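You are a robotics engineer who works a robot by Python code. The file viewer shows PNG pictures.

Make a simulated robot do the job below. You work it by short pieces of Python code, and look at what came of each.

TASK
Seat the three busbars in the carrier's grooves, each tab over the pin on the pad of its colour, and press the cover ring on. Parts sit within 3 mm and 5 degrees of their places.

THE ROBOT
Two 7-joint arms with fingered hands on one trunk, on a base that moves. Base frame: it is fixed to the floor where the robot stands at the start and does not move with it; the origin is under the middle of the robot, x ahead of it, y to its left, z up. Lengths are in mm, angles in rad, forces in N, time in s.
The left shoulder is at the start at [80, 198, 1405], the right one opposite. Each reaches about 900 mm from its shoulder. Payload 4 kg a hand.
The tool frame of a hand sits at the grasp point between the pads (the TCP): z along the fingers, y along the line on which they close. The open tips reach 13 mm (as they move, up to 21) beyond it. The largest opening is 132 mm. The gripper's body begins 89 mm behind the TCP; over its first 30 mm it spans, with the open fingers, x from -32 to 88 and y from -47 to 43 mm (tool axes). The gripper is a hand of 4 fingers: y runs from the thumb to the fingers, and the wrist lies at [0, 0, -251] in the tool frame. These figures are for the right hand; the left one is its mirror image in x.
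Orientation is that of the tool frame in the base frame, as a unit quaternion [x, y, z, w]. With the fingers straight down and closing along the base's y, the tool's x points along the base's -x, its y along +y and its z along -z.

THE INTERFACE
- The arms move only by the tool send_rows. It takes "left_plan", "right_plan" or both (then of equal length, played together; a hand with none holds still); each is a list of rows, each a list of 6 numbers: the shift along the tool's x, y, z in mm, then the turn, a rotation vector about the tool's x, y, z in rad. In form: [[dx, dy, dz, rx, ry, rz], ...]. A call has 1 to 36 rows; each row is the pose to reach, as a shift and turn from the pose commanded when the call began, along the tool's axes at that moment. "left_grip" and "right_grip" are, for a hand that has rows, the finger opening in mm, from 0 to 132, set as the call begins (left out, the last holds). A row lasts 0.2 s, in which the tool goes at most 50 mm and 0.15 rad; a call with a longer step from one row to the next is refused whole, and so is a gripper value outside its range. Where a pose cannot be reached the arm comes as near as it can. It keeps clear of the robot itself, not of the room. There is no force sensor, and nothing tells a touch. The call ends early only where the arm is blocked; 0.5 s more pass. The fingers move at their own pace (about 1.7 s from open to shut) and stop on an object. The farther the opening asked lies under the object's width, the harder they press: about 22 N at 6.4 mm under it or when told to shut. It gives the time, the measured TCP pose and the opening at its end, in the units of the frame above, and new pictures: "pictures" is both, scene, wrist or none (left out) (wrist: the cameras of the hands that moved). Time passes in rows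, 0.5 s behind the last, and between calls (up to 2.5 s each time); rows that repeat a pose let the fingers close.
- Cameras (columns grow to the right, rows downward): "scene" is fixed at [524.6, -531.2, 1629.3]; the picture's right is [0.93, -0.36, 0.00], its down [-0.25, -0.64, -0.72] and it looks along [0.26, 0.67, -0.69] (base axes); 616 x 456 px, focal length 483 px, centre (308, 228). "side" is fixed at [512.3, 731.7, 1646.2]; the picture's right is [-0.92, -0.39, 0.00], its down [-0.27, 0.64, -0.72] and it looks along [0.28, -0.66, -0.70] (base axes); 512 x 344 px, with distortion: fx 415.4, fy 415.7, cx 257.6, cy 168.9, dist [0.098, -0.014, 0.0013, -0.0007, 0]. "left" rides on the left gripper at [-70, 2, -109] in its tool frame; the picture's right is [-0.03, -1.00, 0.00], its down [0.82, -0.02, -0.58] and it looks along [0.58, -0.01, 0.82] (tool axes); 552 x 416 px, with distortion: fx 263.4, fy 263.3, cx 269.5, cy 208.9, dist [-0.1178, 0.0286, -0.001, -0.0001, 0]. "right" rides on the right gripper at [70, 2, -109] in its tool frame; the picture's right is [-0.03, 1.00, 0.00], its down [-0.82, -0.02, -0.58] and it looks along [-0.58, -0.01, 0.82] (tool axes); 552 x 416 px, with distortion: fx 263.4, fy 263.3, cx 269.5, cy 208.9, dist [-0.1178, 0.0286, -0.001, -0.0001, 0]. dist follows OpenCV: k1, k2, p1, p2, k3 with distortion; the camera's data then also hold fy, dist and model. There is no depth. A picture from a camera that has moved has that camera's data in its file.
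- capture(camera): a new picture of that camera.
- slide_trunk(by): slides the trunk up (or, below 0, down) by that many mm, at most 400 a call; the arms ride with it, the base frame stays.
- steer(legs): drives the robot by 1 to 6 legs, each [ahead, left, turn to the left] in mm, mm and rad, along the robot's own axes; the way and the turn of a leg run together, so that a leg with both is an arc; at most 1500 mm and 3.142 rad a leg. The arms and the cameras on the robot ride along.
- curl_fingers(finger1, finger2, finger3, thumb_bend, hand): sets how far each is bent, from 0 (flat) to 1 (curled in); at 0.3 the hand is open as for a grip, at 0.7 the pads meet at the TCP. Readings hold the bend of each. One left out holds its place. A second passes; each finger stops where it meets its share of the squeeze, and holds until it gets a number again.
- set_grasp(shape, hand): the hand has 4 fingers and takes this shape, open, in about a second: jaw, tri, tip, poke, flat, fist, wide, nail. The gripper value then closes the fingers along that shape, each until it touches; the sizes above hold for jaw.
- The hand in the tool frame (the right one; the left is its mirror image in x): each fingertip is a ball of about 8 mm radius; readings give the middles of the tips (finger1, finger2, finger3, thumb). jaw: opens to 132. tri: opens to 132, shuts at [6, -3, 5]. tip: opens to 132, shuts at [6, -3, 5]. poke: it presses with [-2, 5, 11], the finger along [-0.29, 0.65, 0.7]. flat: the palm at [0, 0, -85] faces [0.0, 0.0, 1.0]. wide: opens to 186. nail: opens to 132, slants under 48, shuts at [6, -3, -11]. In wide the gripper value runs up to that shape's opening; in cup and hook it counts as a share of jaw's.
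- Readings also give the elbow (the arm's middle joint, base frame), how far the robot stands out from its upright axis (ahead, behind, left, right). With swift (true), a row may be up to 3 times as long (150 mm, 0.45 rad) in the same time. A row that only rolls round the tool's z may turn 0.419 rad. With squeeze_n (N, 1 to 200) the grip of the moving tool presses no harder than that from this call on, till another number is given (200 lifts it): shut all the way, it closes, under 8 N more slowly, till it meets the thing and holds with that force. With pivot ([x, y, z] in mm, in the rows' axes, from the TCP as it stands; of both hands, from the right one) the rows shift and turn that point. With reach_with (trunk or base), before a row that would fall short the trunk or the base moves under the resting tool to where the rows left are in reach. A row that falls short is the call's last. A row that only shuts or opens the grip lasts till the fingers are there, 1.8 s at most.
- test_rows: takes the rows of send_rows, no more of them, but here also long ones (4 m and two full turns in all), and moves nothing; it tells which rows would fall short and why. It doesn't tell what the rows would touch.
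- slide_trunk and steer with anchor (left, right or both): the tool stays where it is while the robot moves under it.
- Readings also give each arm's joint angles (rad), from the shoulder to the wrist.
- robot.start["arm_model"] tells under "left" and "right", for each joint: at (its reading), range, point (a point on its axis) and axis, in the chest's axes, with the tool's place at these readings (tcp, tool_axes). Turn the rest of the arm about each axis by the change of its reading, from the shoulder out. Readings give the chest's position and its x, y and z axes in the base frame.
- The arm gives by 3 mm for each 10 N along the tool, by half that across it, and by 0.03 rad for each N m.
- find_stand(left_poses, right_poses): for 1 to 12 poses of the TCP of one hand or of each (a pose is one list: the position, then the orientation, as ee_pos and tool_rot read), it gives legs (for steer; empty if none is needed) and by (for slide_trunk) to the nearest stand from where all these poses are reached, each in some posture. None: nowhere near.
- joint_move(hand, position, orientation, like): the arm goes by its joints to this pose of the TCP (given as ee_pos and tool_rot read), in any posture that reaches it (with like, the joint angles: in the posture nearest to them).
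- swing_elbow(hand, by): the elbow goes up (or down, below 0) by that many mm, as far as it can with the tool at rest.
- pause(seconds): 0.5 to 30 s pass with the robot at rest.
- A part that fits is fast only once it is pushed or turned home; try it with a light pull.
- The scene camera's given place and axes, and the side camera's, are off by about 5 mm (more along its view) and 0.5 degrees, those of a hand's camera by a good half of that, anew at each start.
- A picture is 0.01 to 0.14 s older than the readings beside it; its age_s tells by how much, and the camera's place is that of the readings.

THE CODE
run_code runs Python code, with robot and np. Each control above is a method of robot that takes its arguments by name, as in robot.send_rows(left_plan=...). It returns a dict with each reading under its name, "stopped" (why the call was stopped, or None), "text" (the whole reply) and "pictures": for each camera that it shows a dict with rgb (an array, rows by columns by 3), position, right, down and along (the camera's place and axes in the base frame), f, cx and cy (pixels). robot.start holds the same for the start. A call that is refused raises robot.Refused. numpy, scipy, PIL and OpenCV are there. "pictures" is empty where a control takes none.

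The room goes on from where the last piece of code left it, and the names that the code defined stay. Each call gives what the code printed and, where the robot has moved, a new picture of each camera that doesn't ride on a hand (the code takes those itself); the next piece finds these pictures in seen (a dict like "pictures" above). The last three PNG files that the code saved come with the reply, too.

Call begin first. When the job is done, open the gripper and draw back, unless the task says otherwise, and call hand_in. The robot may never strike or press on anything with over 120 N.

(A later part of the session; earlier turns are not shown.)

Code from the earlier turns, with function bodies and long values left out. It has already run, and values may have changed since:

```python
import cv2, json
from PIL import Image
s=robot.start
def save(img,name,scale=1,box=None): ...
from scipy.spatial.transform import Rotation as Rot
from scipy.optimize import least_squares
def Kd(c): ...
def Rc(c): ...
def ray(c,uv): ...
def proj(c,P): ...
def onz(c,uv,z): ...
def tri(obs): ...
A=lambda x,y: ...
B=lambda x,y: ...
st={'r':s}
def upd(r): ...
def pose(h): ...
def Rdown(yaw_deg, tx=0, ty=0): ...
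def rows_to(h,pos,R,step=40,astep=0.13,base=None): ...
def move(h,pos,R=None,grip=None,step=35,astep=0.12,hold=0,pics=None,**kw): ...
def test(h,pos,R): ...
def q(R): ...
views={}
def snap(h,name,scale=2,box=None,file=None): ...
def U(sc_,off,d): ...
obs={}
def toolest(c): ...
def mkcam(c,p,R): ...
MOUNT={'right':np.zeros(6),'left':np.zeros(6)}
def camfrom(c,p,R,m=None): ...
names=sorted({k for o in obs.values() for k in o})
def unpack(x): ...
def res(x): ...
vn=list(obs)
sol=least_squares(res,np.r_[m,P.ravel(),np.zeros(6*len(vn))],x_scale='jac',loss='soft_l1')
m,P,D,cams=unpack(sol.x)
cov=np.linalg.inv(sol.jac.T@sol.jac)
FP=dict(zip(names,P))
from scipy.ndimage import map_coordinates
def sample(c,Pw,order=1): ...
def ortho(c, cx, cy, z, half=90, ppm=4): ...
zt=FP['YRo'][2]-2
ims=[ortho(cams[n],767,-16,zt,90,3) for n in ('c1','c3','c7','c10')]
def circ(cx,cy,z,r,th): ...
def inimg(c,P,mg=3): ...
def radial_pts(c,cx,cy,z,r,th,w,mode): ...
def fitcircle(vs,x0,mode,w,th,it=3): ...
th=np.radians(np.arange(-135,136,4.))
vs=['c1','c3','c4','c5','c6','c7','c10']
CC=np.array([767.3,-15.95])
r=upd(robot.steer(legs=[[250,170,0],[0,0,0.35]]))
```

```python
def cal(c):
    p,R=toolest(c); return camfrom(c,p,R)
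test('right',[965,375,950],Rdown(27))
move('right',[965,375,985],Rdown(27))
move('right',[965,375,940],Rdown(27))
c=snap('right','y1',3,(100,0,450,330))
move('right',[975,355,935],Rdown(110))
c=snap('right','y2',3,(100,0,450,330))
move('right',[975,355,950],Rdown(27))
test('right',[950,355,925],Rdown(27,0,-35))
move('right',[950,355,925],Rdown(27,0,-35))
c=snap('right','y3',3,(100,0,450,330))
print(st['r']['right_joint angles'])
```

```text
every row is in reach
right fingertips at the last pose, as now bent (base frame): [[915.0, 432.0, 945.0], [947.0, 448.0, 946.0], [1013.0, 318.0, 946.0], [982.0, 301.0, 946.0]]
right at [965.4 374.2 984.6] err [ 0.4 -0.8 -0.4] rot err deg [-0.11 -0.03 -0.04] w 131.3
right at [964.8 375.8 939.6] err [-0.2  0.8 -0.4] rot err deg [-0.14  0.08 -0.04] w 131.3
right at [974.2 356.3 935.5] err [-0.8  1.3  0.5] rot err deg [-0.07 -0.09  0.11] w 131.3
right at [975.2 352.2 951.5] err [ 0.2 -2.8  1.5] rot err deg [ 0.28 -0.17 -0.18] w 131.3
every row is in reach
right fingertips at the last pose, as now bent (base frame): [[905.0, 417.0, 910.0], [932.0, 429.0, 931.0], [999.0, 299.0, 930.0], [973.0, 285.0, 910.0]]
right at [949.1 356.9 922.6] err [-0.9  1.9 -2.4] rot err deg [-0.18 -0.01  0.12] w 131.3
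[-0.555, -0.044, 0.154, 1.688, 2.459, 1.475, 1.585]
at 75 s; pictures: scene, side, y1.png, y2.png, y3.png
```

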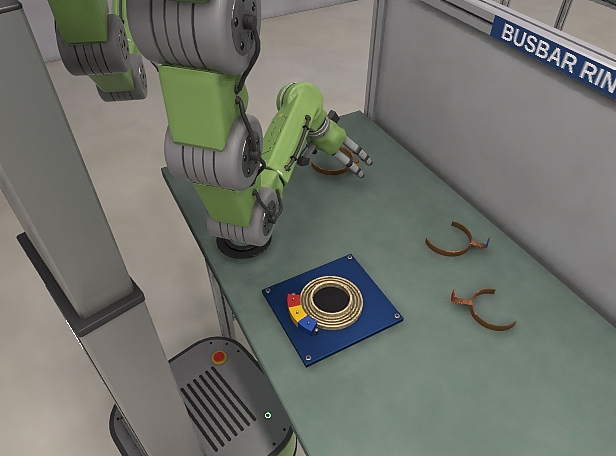

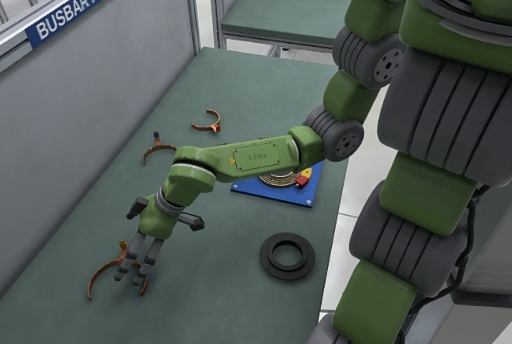

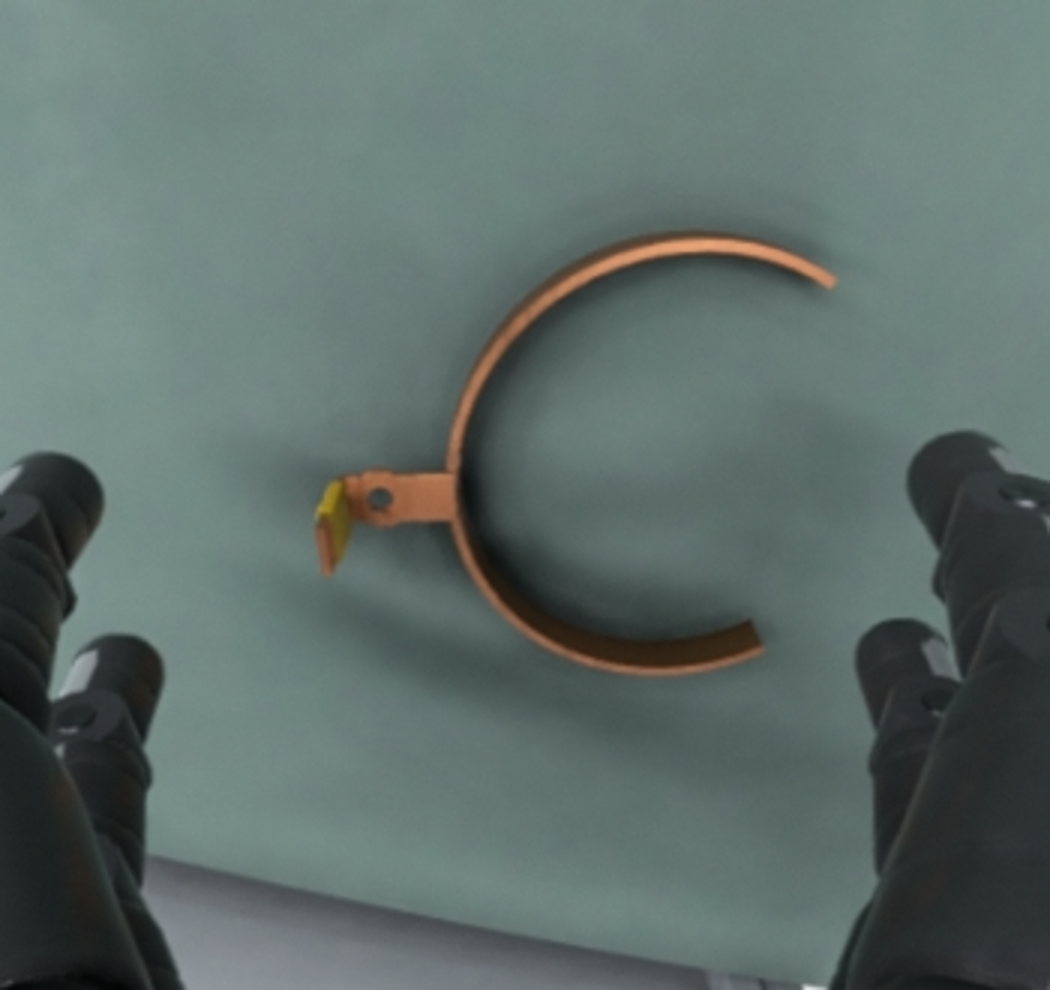

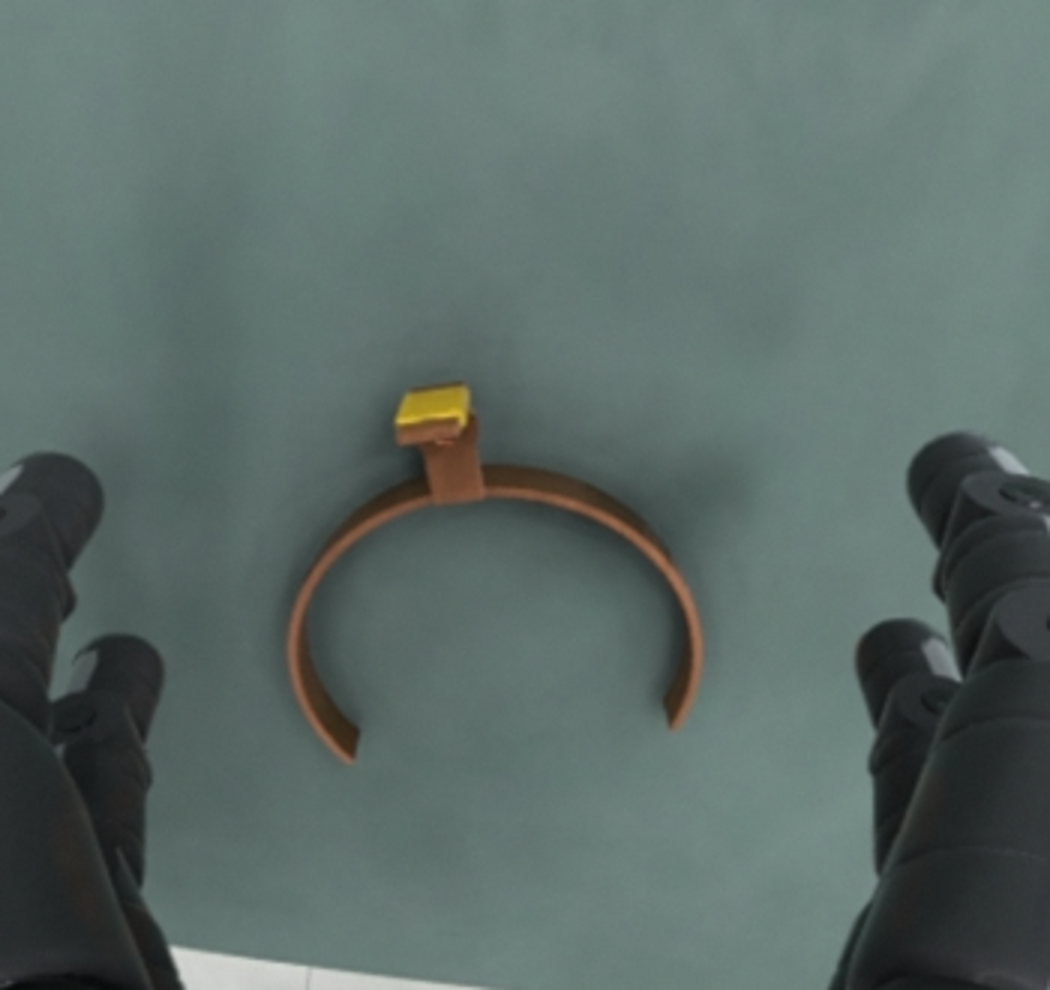

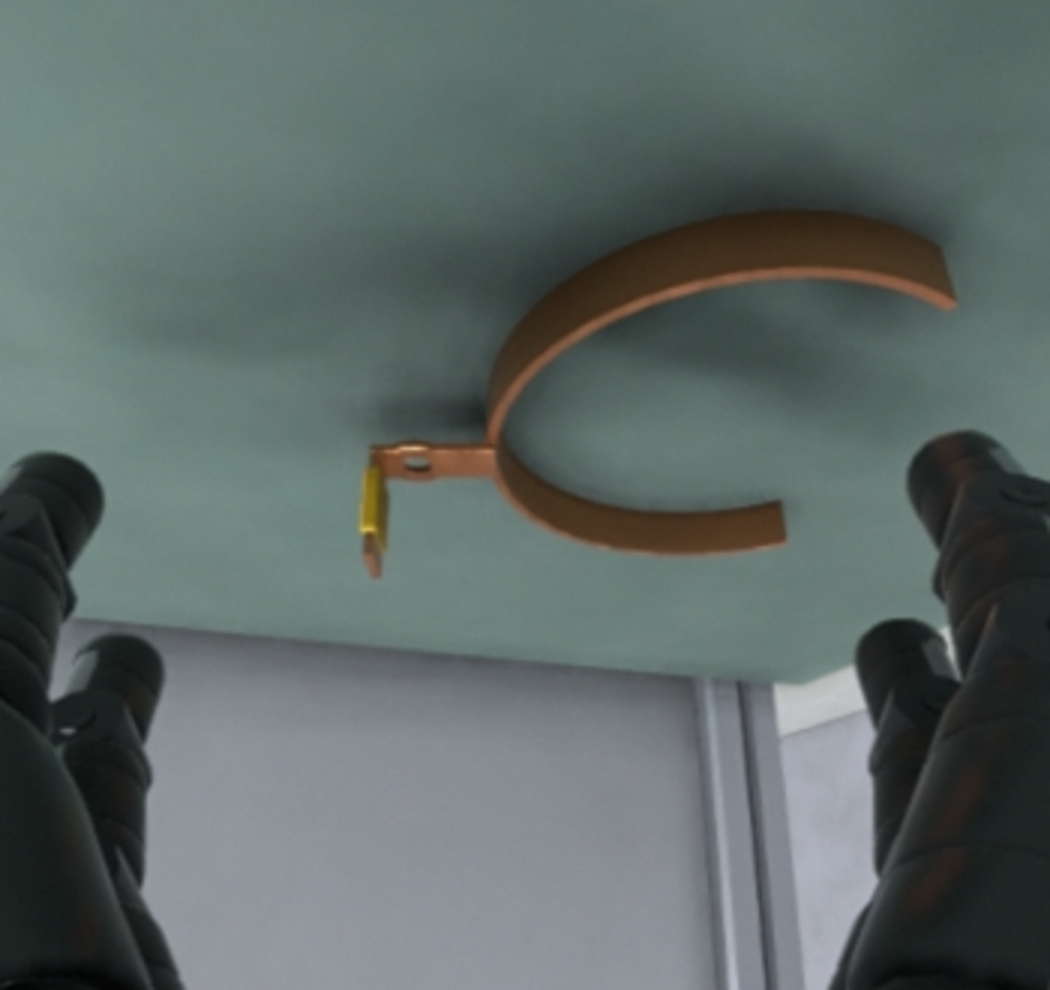

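```python
move('right',[960,355,960],Rdown(27))
o={'y1':U(3,(100,0),dict(At=(834,285),Bt=(762,650),Bb=(751,621),hole=(380,498),TA=(456,474),TB=(455,519),FA=(321,528),FB=(328,574))),
'y2':U(3,(100,0),dict(At=(675,728),Ab=(668,702),Bt=(352,763),Bb=(359,730),TB=(434,504),TA=(485,499),FB=(397,441),FA=(458,433))),
'y3':U(3,(100,0),dict(At=(955,305),Ab=(941,247),Bt=(786,541),Bb=(780,501),hole=(416,462),FA=(373,560),FB=(377,575),TA=(497,447),TB=(498,476)))}
for n in o: cams[n]=cal(views[n])
for k in ['At','Ab','Bt','Bb','hole','TA','TB','FA','FB']:
    print(k,*tri([(cams[n],o[n][k]) for n in o if k in o[n]]))
# shape model: frame at arc centre, strip bottom; x along the tab
def hexs(g):
    R,t,h,a0,a1,w,tt,rf,tf,wf,hf=[g[k] for k in 'R t h a0 a1 w tt rf tf wf hf'.split()]
    H=[];an=np.radians(np.linspace(a0,a1,41))
    for u,v in zip(an[:-1],an[1:]):
        H.append([[r*np.cos(a),r*np.sin(a),z] for a in(u,v) for r in(R-t/2,R+t/2) for z in(0,h)])
    box=lambda x0,x1,y0,y1,z0,z1:[[x,y,z] for x in(x0,x1) for y in(y0,y1) for z in(z0,z1)]
    zt=g.get('zt',h)
    H.append(box(R-t/2,rf+tf/2,-w/2,w/2,zt-tt,zt))
    H.append(box(rf-tf/2,rf+tf/2,-wf/2,wf/2,zt,hf))
    return np.array(H,float)
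def xf(T,P):
    P=np.array(P,float); return (T[1].apply(P.reshape(-1,3))+T[0]).reshape(P.shape)
def render(c,H,box,SS=4):
    uv=proj(c,H.reshape(-1,3)).reshape(-1,8,2)
    x0,y0,x1,y1=box
    im=np.zeros(((y1-y0)*SS,(x1-x0)*SS),np.uint8)
    pts=np.round((((uv-[x0,y0])+.5)*SS-.5)*16).astype(np.int32)
    for p in pts: cv2.fillConvexPoly(im,cv2.convexHull(p),255,cv2.LINE_8,4)
    return cv2.resize(im,(x1-x0,y1-y0),interpolation=cv2.INTER_AREA).astype(np.float32)/255
def cumask(rgb):
    f=rgb.astype(np.float32); v=(f[...,0]-f[...,2])/(f.sum(-1)+20)
    return v
def overlay(c,H,name,box=None,scale=3,extra=None):
    box=box or (0,0,c['rgb'].shape[1],c['rgb'].shape[0])
    im=np.array(Image.fromarray(c['rgb'][box[1]:box[3],box[0]:box[2]]).resize(((box[2]-box[0])*scale,(box[3]-box[1])*scale),Image.BICUBIC))
    if H is not None:
        mk=cv2.resize(render(c,H,box),None,fx=scale,fy=scale,interpolation=cv2.INTER_LINEAR)
        e=cv2.morphologyEx((mk>.5).astype(np.uint8),cv2.MORPH_GRADIENT,np.ones((2,2)))>0
        im[e]=(0,255,255)
    for Pw,col in (extra or []):
        for u,v in proj(c,Pw): cv2.circle(im,(int(round((u-box[0]+.5)*scale-.5)),int(round((v-box[1]+.5)*scale-.5))),1,col,-1)
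    if name: save(im,name)
    return im
save(np.hstack([np.clip((cumask(views[n]['rgb'])[50:270,180:430]+.1)*600,0,255).astype(np.uint8) for n in o]),'a.png',2)
```

```text
right at [960.9 353.3 960.2] err [ 0.9 -1.7  0.2] rot err deg [-0.03  0.11  0.18] w 131.3
At [900.76 422.32 872.96] [array([-0.5, -0.4]), array([-0.3,  0.7]), array([-0.2, -0.4])]
Ab [900.27 422.83 859.65] [array([-0.,  0.]), array([-0., -0.])]
Bt [987.92 465.81 872.64] [array([ 0. , -0.1]), array([-0.1, -0.6]), array([0.5, 0.5])]
Bb [987.82 465.58 859.06] [array([-0.4,  0.1]), array([0. , 0.1]), array([ 0.3, -0.1])]
hole [989.33 353.78 874.81] [array([ 0.2, -0. ]), array([-0.2,  0. ])]
TA [975.85 367.94 874.92] [array([0.1, 0.3]), array([ 0.2, -0.2]), array([-0., -0.])]
TB [986.8  372.85 875.09] [array([0.7, 0.4]), array([ 0.4, -0.2]), array([-0.6, -0. ])]
FA [987.79 344.15 901.45] [array([0.5, 0.7]), array([0.4, 0.5]), array([-1. , -0.5])]
FB [998.59 349.   900.19] [array([0.5, 0.3]), array([ 0.5, -1. ]), array([0.2, 0.3])]
at 76 s; pictures: scene, side, a.png
```

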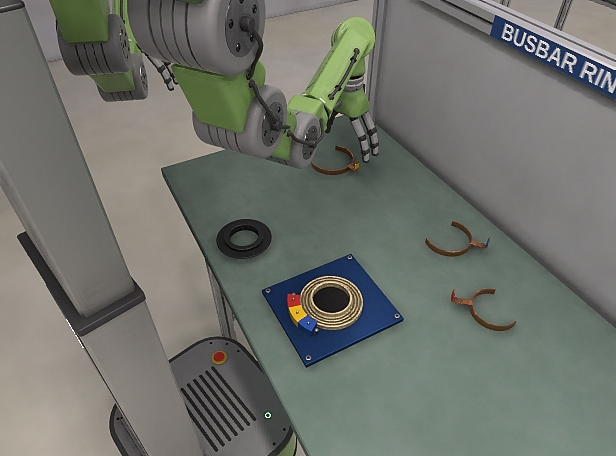

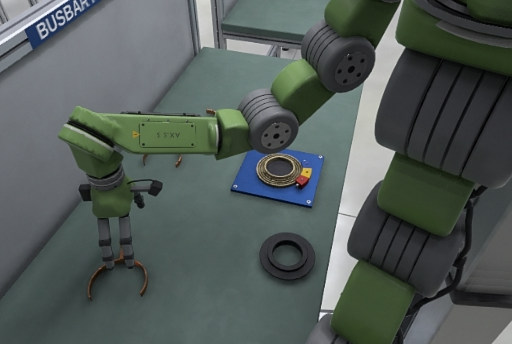

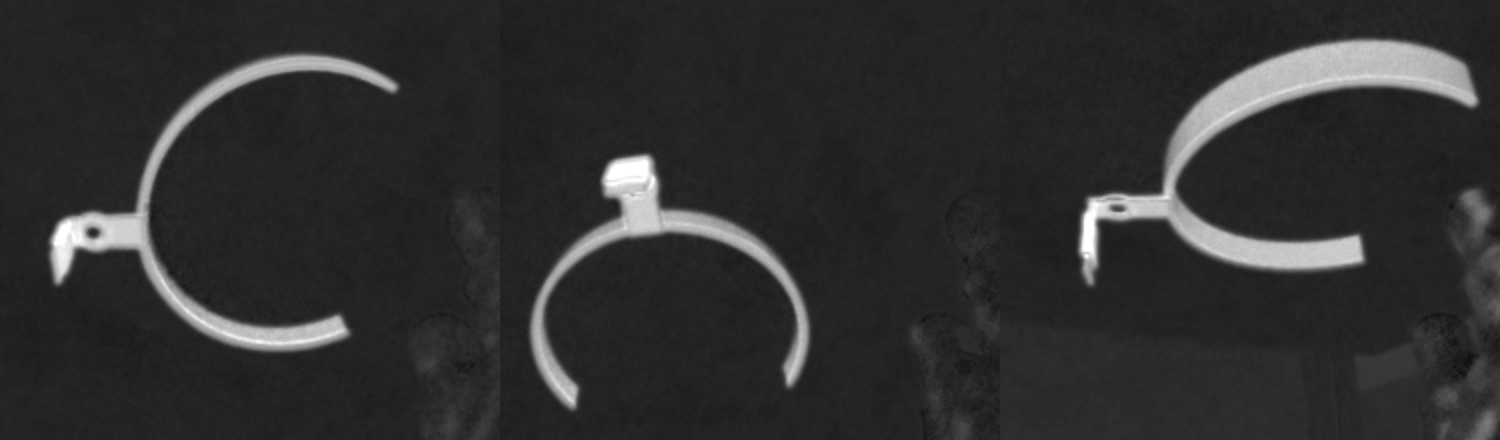

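```python
def softmask(rgb,lo=-0.045,hi=0.24): return np.clip((cumask(rgb)-lo)/(hi-lo),0,1)
def bbox(c,H,mg=12):
    uv=proj(c,H.reshape(-1,3));Hh,W=c['rgb'].shape[:2]
    return (max(0,int(uv[:,0].min()-mg)),max(0,int(uv[:,1].min()-mg)),min(W,int(uv[:,0].max()+mg)),min(Hh,int(uv[:,1].max()+mg)))
def gn(f,x0,steps,it=8,verbose=False):
    x=np.array(x0,float);steps=np.array(steps,float)
    r=f(x)
    for k in range(it):
        J=np.stack([(f(x+np.eye(len(x))[i]*steps[i])-f(x-np.eye(len(x))[i]*steps[i]))/2 for i in range(len(x))],1)
        dx=-np.linalg.solve(J.T@J+1e-3*np.eye(len(x)),J.T@r)
        for a in (1.5,1,.5,.25,.1):
            r2=f(x+a*dx*steps)
            if r2@r2<r@r: x=x+a*dx*steps;r=r2;break
        else: break
        if np.abs(dx).max()<0.05: break
    return x,float(r@r)
def shiftcam(c,d):
    c2=dict(c);c2['position']=c['position']+d;return c2
def fit_table(vs,g,x0,free,maskf=softmask):
    # x0: cx,cy,z,yaw ; each view may shift a little (reading noise)
    g=dict(g);x=np.r_[x0,[g[k] for k in free],np.zeros(3*len(vs))];nf=len(free)
    def un(x):
        gg=dict(g);gg.update(zip(free,x[4:4+nf]))
        return gg,(x[:3],Rot.from_euler('z',x[3],degrees=True)),x[4+nf:].reshape(-1,3)
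    for sig in (3,1.5,0.7):
        gg,T,D=un(x);H=xf(T,hexs(gg))
        bx={n:bbox(cams[n],H) for n in vs}
        M={n:cv2.GaussianBlur(maskf(cams[n]['rgb'])[bx[n][1]:bx[n][3],bx[n][0]:bx[n][2]],(0,0),sig) for n in vs}
        W={n:cv2.dilate((render(cams[n],H,bx[n])>.1).astype(np.uint8),np.ones((2*int(3*sig+2)+1,)*2))>0 for n in vs}
        def f(x):
            gg,T,D=un(x);H=xf(T,hexs(gg))
            return np.concatenate([(cv2.GaussianBlur(render(shiftcam(cams[n],D[i]),H,bx[n]),(0,0),np.hypot(sig,.6))-M[n])[W[n]] for i,n in enumerate(vs)]+[D.ravel()*1.5,(x[4:4+nf]-[g[k] for k in free])*0.2])
        x,e=gn(f,x,[.3]*len(x),5)
    gg,T,D=un(x);print('pose',x[:4],'cost',round(e,1),{k:round(float(gg[k]),2) for k in free},'D',D.round(1).tolist())
    return gg,T,D
G0=dict(R=56,t=2.5,h=14,a0=-120,a1=120,w=12,tt=2,rf=81,tf=3,wf=12,hf=42,zt=16)
import time;t0=time.time()
gy,Ty,D=fit_table(['y1','y2','y3'],G0,[957,419,859,-64],['R','t','h','a0','a1','w','rf','tf','wf','hf','zt'])
print(time.time()-t0)
H=xf(Ty,hexs(gy))
save(np.vstack([overlay(shiftcam(cams[n],D[i]),H,None,(190,60,430,265),3) for i,n in enumerate(['y1','y3'])]),'a.png')
```

```text
pose [957.23 419.73 859.8  -63.64] cost 301.1 {'R': 55.87, 't': 2.16, 'h': 13.0, 'a0': -119.09, 'a1': 119.55, 'w': 12.6, 'rf': 82.11, 'tf': 2.49, 'wf': 13.82, 'hf': 38.98, 'zt': 15.65} D [[0.3, 0.4, -0.2], [0.1, -0.3, -0.4], [-0.5, -0.1, 0.6]]
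6.289424896240234
at 76 s; pictures: a.png
```

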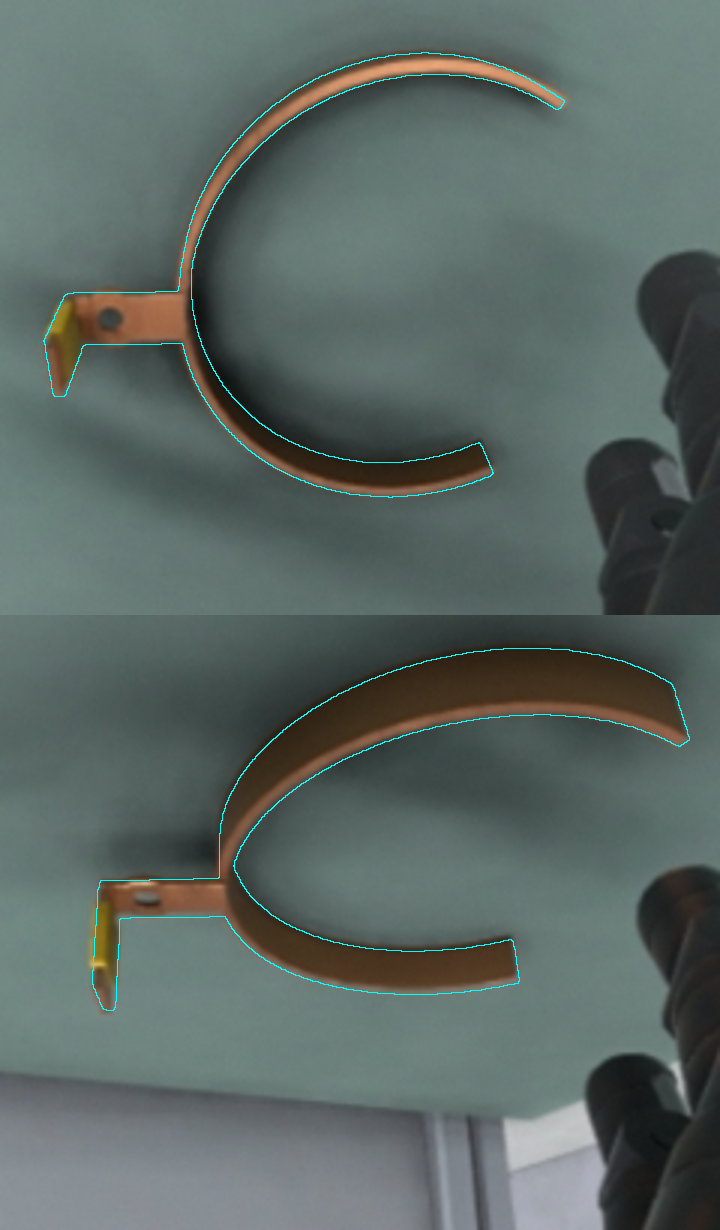

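```python
PIN=np.array([18,0,5.])
def flagpose(T,g,zg,out=True):
    # tool pose with the near pair round the flag; out: tool +y points outward along the tab
    ang=T[1].as_euler('xyz',degrees=True)[2]
    R=Rdown(ang-90 if out else ang+90)
    return xf(T,[g['rf'],0,zg])-R.apply(PIN),R
pg,Rg=flagpose(Ty,gy,31)
print(pg)
move('right',[975,345,960],Rdown(115))
test('right',pg+[0,0,40],Rg)
move('right',pg+[0,0,45],Rg,grip=30)
move('right',pg+[0,0,25],Rg)
c=snap('right','y4',2);cams['y4']=cal(c)
print(st['r']['text'])
overlay(cams['y4'],xf(Ty,hexs(gy)),'y4.png',(0,0,400,300),3,extra=[(xf(cams['y4']['tool'],c['tips']),(255,0,0))]);
```

```text
[977.56 338.16 895.8 ]
right at [974.5 345.2 960.7] err [-0.5  0.2  0.7] rot err deg [0.12 0.19 0.  ] w 131.3
every row is in reach
right fingertips at the last pose, as now bent (base frame): [[1027.0, 280.0, 932.0], [994.0, 265.0, 931.0], [929.0, 396.0, 932.0], [961.0, 413.0, 932.0]]
right at [977.2 339.4 941. ] err [-0.36  1.24  0.2 ] rot err deg [ 0.    0.   -0.01] w 30.5
right at [978.3 338.2 921.2] err [0.74 0.04 0.4 ] rot err deg [ 0.06  0.25 -0.01] w 30.5
t: 84.0
left_ee_pos: [558.6, 802.1, 984.8]
left_tool_rot: [-0.462, 0.887, 0.001, -0.002]
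left_gripper_width: 131.9
left_shape: jaw
left_bend: [0.3, 0.3, 0.3, 0.3]
left_fingertips: [[-18.2, 73.6, 4.5], [17.8, 73.6, 4.5], [17.9, -73.6, 5.2], [-18.5, -73.9, 5.3]]
left_joint angles: [1.007, 0.093, 0.473, 1.456, 1.164, -2.719, 2.344]
left_elbow: [495.9, 516.7, 1138.2]
right_ee_pos: [978.3, 338.2, 921.2]
right_tool_rot: [0.974, 0.228, -0.002, -0.001]
right_gripper_width: 30.5
right_shape: jaw
right_bend: [0.61, 0.61, 0.61, 0.6]
right_fingertips: [[17.8, 23.6, 4.9], [-18.3, 23.2, 4.6], [-18.4, -23.2, 5.3], [18.9, -23.3, 5.2]]
right_joint angles: [-0.361, 0.253, 0.552, 0.883, 2.436, 2.082, -2.028]
right_elbow: [746.7, 135.6, 1174.5]
right joints allow a turn about the tool's z of: [5.061, -1.047]
trunk travel left (down, up): [-837.0, 3.0]
robot x, y, heading: [459.9, 170.2, 0.349]
stands out: [641.0, 275.0, 644.0, 283.0]
chest position: [461.4, 173.4, 1427.6]
chest axes: [[0.9397, 0.342, -0.0024], [-0.342, 0.9397, -0.0015], [0.0017, 0.0022, 1.0]]
at 84 s; pictures: scene, side, y4.png
```

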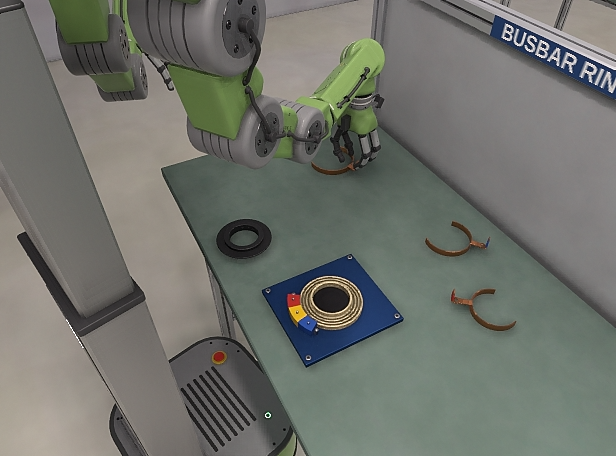

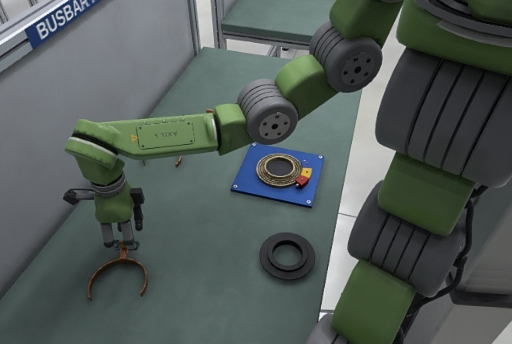

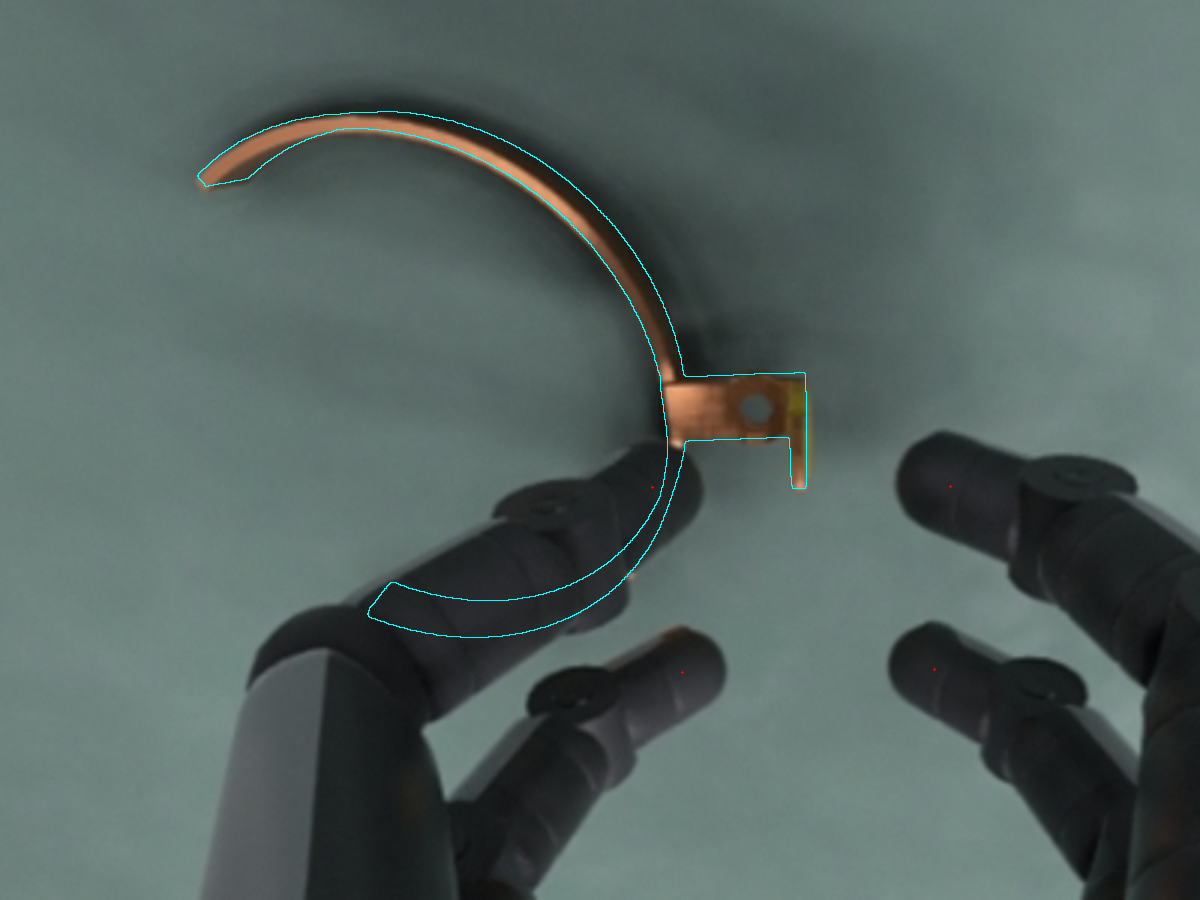

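```python
def rel(h,d=(0,0,0),rv=(0,0,0),piv=None,n=None,step=8,astep=0.05,grip=None,hold=0,quiet=False,**kw):
    # world shift d and world turn rv (deg) about the world point piv
    p0,R0=pose(h); d=np.array(d,float); rv=np.radians(np.array(rv,float))
    piv=p0 if piv is None else np.array(piv,float)
    tot=np.linalg.norm(piv+Rot.from_rotvec(rv).apply(p0-piv)+d-p0)
    n=n or max(1,int(np.ceil(max(tot/step,np.linalg.norm(rv)/astep))))
    rows=[]
    for i in range(1,n+1):
        Q=Rot.from_rotvec(rv*i/n); p=piv+Q.apply(p0-piv)+d*i/n
        rows.append(list(map(float,np.r_[R0.inv().apply(p-p0),R0.inv().apply(rv*i/n)])))
    rows+=[rows[-1]]*hold
    a={h+'_plan':rows}
    if grip is not None: a[h+'_grip']=grip
    a.update(kw); r=upd(robot.send_rows(**a))
    if 'short' in r['text']: print([l for l in r['text'].split('\n') if 'short' in l])
    if not quiet: print(h,'at',pose(h)[0],'w',r[h+'_gripper_width'],r[h+'_fingertips'])
    return r
rel('right',np.array([0,0,-25])+Rg.apply([-0.5,0,0]),grip=None)
c=snap('right','y5');cams['y5']=cal(c)
a=overlay(cams['y5'],xf(Ty,hexs(gy)),None,(0,0,400,260),3,extra=[(xf(cams['y5']['tool'],c['tips']),(255,0,0))]);save(a,'y5.png')
rel('right',grip=10,hold=2)
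rel('right',grip=0,hold=4)
c=snap('right','y6');cams['y6']=cal(c)
a=overlay(cams['y6'],xf(Ty,hexs(gy)),None,(0,0,400,260),3,extra=[(xf(cams['y6']['tool'],c['tips']),(255,0,0))]);save(a,'y6.png')
```

```text
right at [977.9 336.9 895.3] w 30.5 [[17.8, 23.6, 4.9], [-18.3, 23.2, 4.6], [-18.4, -23.2, 5.3], [18.9, -23.3, 5.2]]
right at [977.8 337.  895.5] w 6.1 [[18.6, 9.3, 4.9], [-18.0, 9.6, 4.3], [-17.9, -8.9, 3.7], [18.2, -10.0, 6.0]]
right at [977.8 337.  895.2] w 4.1 [[17.2, 7.4, 2.9], [-17.7, 4.9, 3.4], [-18.2, -4.4, 3.0], [17.7, -7.3, 3.9]]
at 89 s; pictures: scene, side, y5.png, y6.png
```

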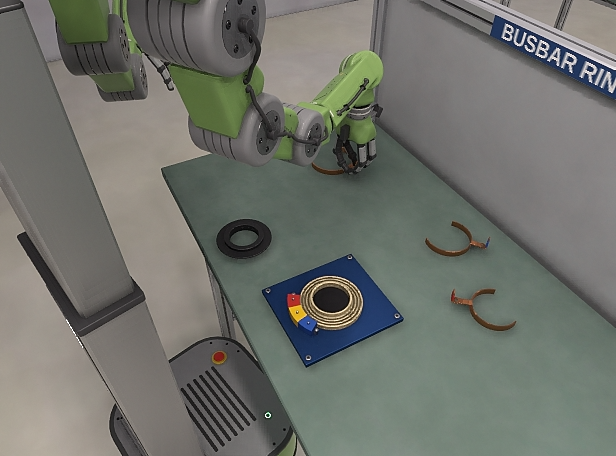

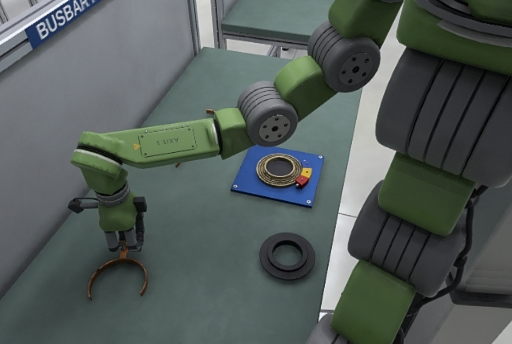

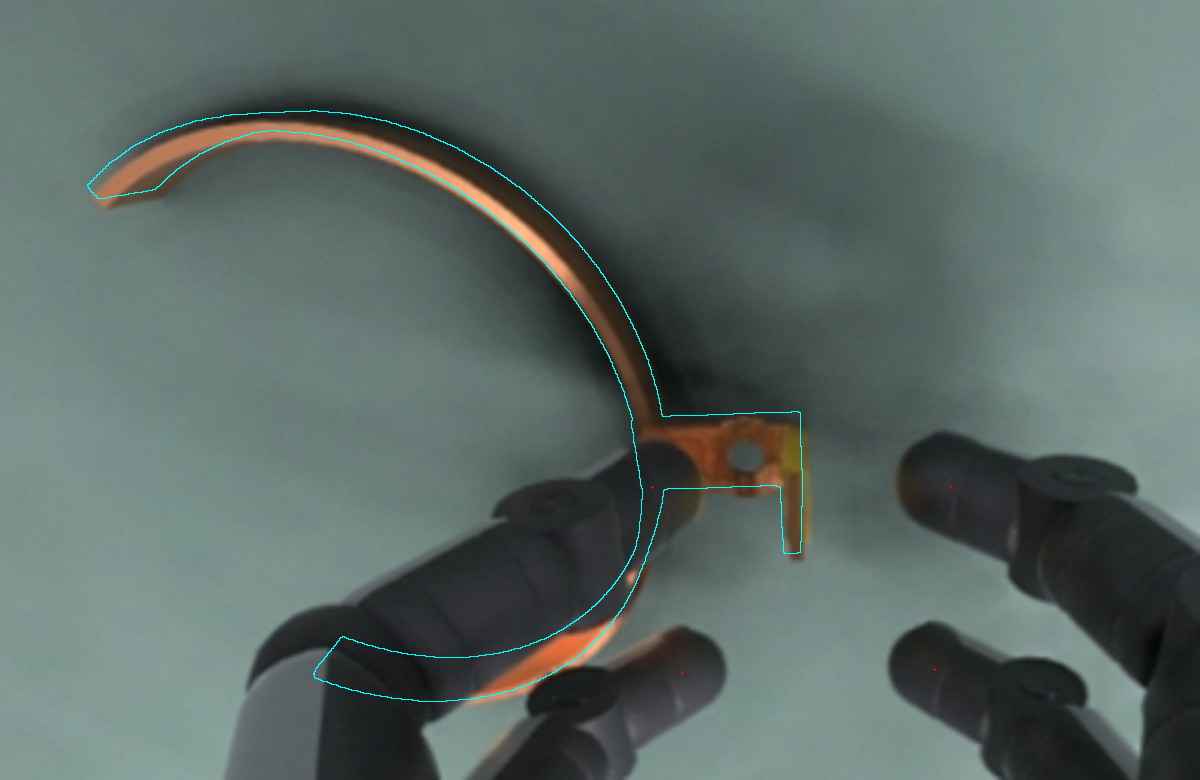

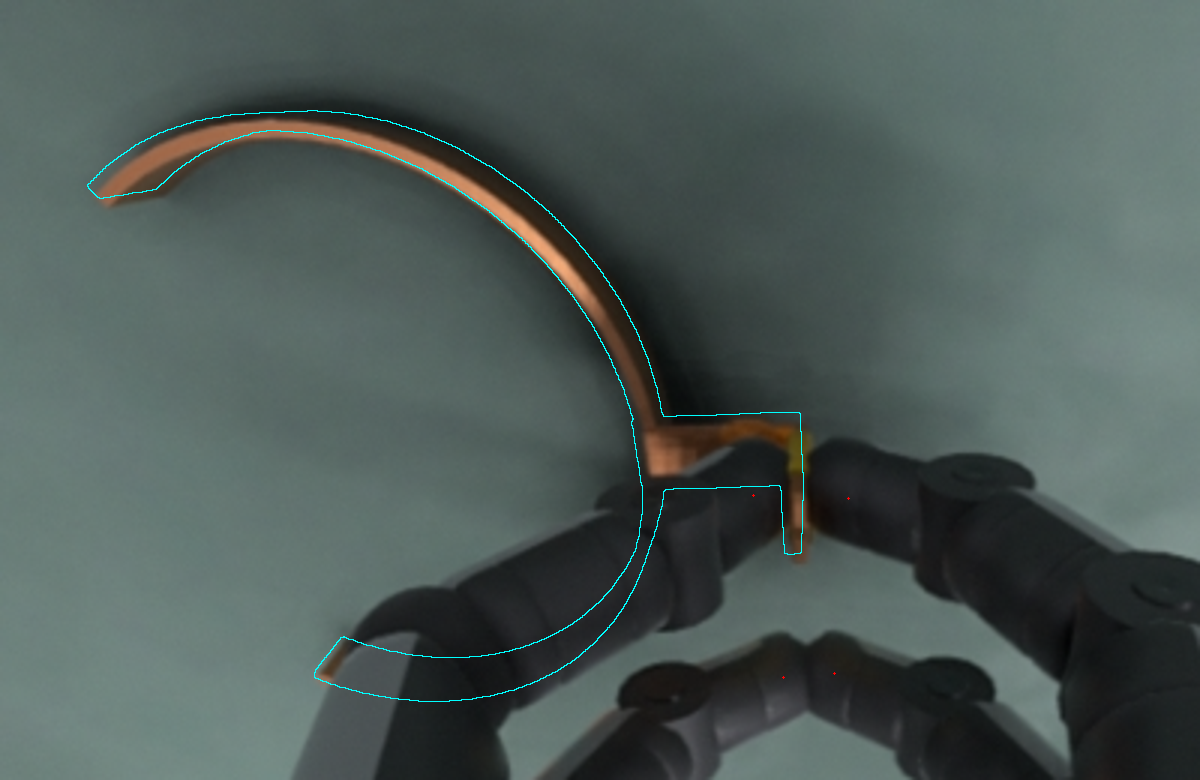

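```python
rel('right',[0,0,30],step=4)
c=snap('right','y7');cams['y7']=cal(c)
robot.pause(seconds=3)
c=snap('right','y8');cams['y8']=cal(c)
save(np.vstack([views[n]['rgb'][0:250,0:400] for n in ('y6','y7','y8')]),'a.png',2)
save(np.stack([views[n]['rgb'][0:260,0:400,0] for n in ('y6','y7','y8')],-1),'b.png',3)
c=snap('side','sd',6,(70,210,190,320))
```

```text
right at [978.2 337.1 926.4] w 4.1 [[17.2, 7.4, 2.9], [-17.7, 4.9, 3.4], [-18.2, -4.4, 3.0], [17.7, -7.3, 3.9]]
at 94 s; pictures: scene, side, a.png, b.png, sd.png
```

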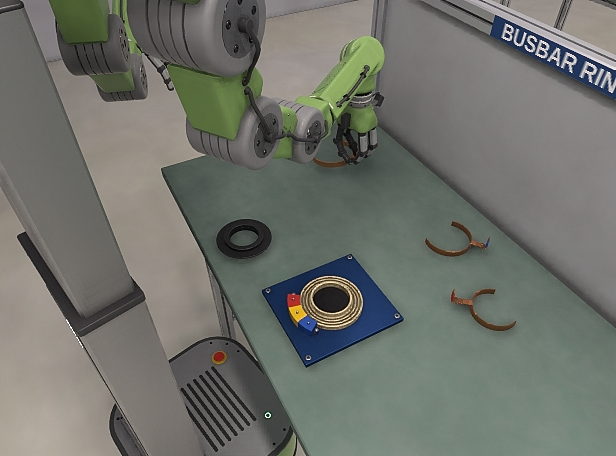

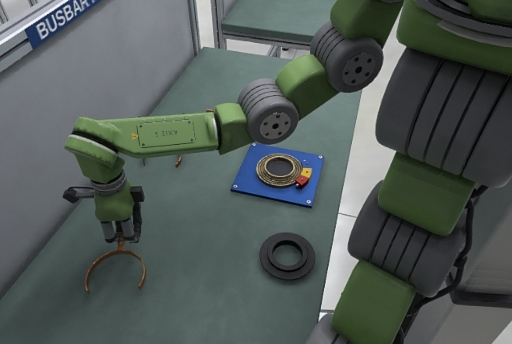

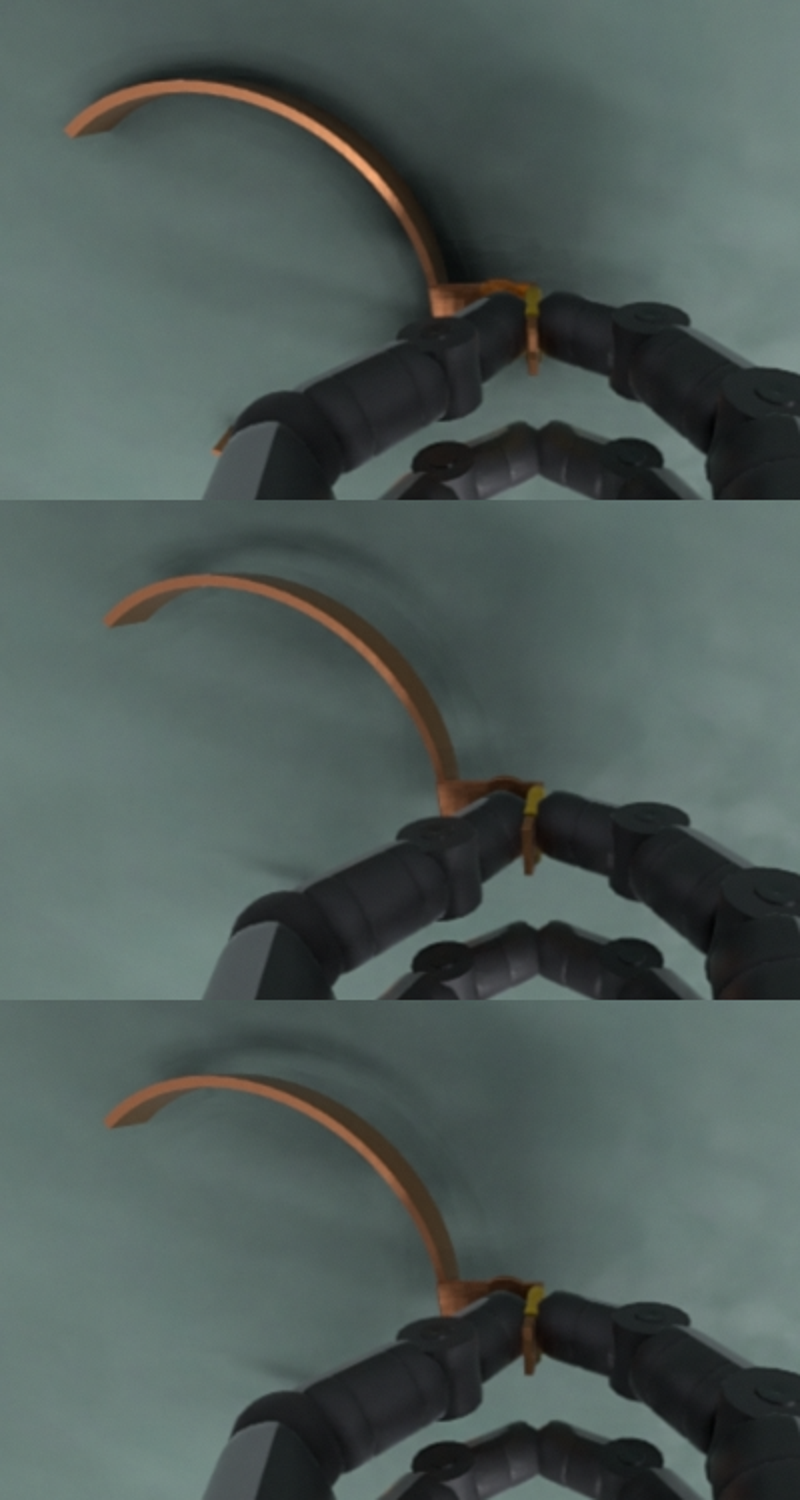

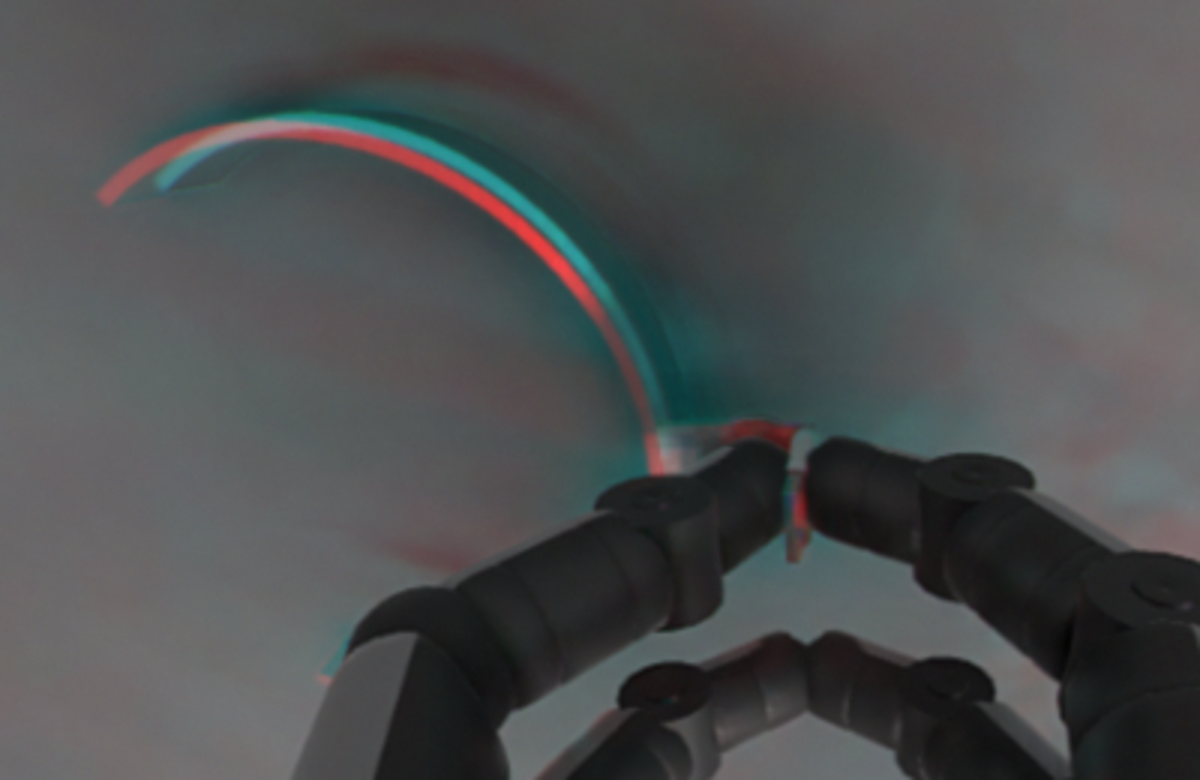

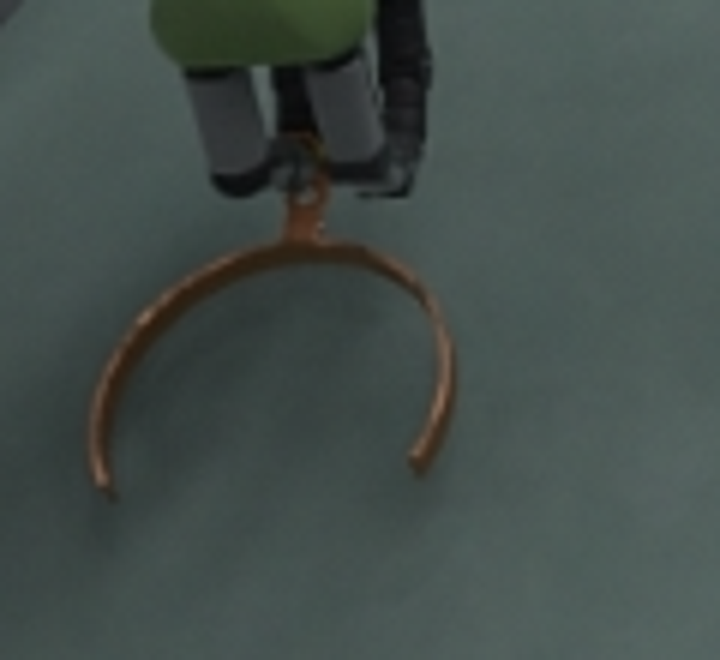

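```python
FPOLY=np.array([(280,780),(330,640),(400,580),(590,490),(660,470),(740,432),(780,432),(780,570),(815,570),(815,432),(860,432),(1030,445),(1200,550),(1400,700),(1656,1248),(100,1248)])/3
def fingervalid(poly=FPOLY):
    v=np.ones((416,552),np.uint8);cv2.fillPoly(v,[np.round(poly).astype(np.int32)],0);return v>0
def toolcam(c): return camfrom(c,np.zeros(3),Rot.identity())
def pert(T,x,piv):
    # turn (deg) about the model point piv and shift, both along the model's axes
    R2=T[1]*Rot.from_rotvec(np.radians(x[3:6]))
    return (xf(T,piv)+T[1].apply(x[:3])-R2.apply(piv),R2)
def fit_pose(cl,g,T0,piv,prior=(1,1,1,.1,.1,.1),sigs=(4,2,0.8),verbose=True):
    # cl: list of (camera, soft mask, valid)
    x=np.zeros(6);H0=hexs(g);piv=np.array(piv,float)
    for sig in sigs:
        H=xf(pert(T0,x,piv),H0);dat=[]
        for c,M,V in cl:
            b=bbox(c,H,int(4*sig+6));sl=np.s_[b[1]:b[3],b[0]:b[2]]
            Vf=V[sl].astype(np.float32)
            W=(cv2.dilate((render(c,H,b)>.1).astype(np.uint8),np.ones((2*int(3*sig+2)+1,)*2))>0)&V[sl]
            dat.append((c,b,Vf,W,cv2.GaussianBlur(M[sl].astype(np.float32)*Vf,(0,0),sig)))
        def f(x):
            H=xf(pert(T0,x,piv),H0)
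            return np.concatenate([(cv2.GaussianBlur(cv2.GaussianBlur(render(c,H,b),(0,0),.6)*Vf,(0,0),sig)-Mb)[W] for c,b,Vf,W,Mb in dat]+[x*np.array(prior)])
        x,e=gn(f,x,[.3,.3,.3,.25,.25,.25],8)
    if verbose: print('fit',x.round(2),'cost',round(e,1))
    return pert(T0,x,piv)
def inv(T): return (-T[1].inv().apply(T[0]),T[1].inv())
def mul(A,B): return (xf(A,B[0]),A[1]*B[1])
def showhand(Th,g):
    print('pinch in model',xf(inv(Th),[17.5,0,3.5]),'rot vs ideal (model axes, deg)',np.degrees((RIDEAL.inv()*Th[1]).as_rotvec()))
RIDEAL=Rdown(-90).inv()
gy.update(t=2.4,h=13.3,a0=-119.5,a1=119.5)
piv=[gy['rf'],0,32]
Th=mul(inv(cams['y6']['tool']),Ty)
for n in ('y6','y7','y8'):
    c=toolcam(views[n])
    Th=fit_pose([(c,softmask(c['rgb']),fingervalid())],gy,Th,piv,prior=(.5,.5,2,.1,.1,.1),sigs=(8,4,2,.8))
    showhand(Th,gy)
overlay(c,xf(Th,hexs(gy)),'a.png',(0,0,400,260),3);
```

```text
fit [ 1.23 -1.3   0.33  0.35  0.09  0.03] cost 167.7
pinch in model [82.3   0.68 31.93] rot vs ideal (model axes, deg) [0.4  0.06 0.05]
fit [-0.03 -0.32 -0.72 -1.54 -4.6  -1.14] cost 189.1
pinch in model [82.37  0.99 32.67] rot vs ideal (model axes, deg) [-1.14 -4.54 -1.11]
fit [-0.05 -0.38 -0.73  0.49  0.06  0.01] cost 183.6
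pinch in model [82.41  1.38 33.39] rot vs ideal (model axes, deg) [-0.64 -4.48 -1.08]
at 94 s; pictures: a.png
```

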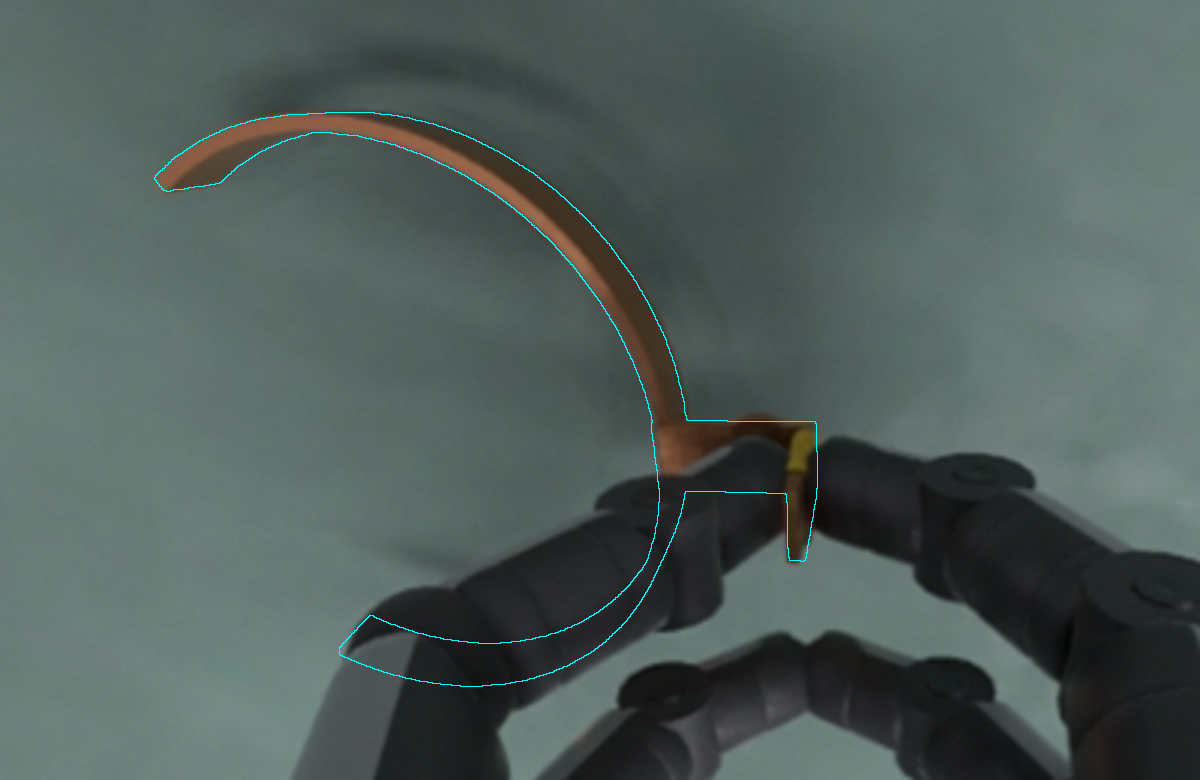

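```python
rel('right',[0,0,45],step=10)
r=upd(robot.steer(legs=[[0,0,-0.349],[-250,-170,0]]));print(r['robot x, y, heading'],pose('right')[0],r['right_gripper_width'])
pins={k:FP[k][:2]-CC for k in 'byr'}
for k in pins: print(k,np.linalg.norm(pins[k]),np.degrees(np.arctan2(pins[k][1],pins[k][0]))%360)
for k in ('Bo','BYo','YRo','Ro','Bi','BYi','YRi','Ri'): v=FP[k][:2]-CC;print(k,np.linalg.norm(v).round(1),(np.degrees(np.arctan2(v[1],v[0]))%360).round(1))
c=snap('right','y9')
```

```text
right at [977.8 338.2 972.1] w 0.4 [[17.2, 5.1, 3.9], [-18.0, 7.2, 4.9], [-17.5, -7.4, 4.9], [18.5, -6.1, 3.8]]
[205.5, 2.4, 0.001] [751.2 -21.7 972.4] 0.0
b 72.78359282198164 211.37172244495096
y 72.81423732210557 186.40451544602286
r 72.97896136050356 161.36069245691644
Bo 83.4 221.1
BYo 83.9 198.9
YRo 83.9 173.8
Ro 84.1 151.6
Bi 60.8 221.2
BYi 60.4 199.1
YRi 60.3 173.6
Ri 60.6 151.5
at 99 s; pictures: scene, side, y9.png
```

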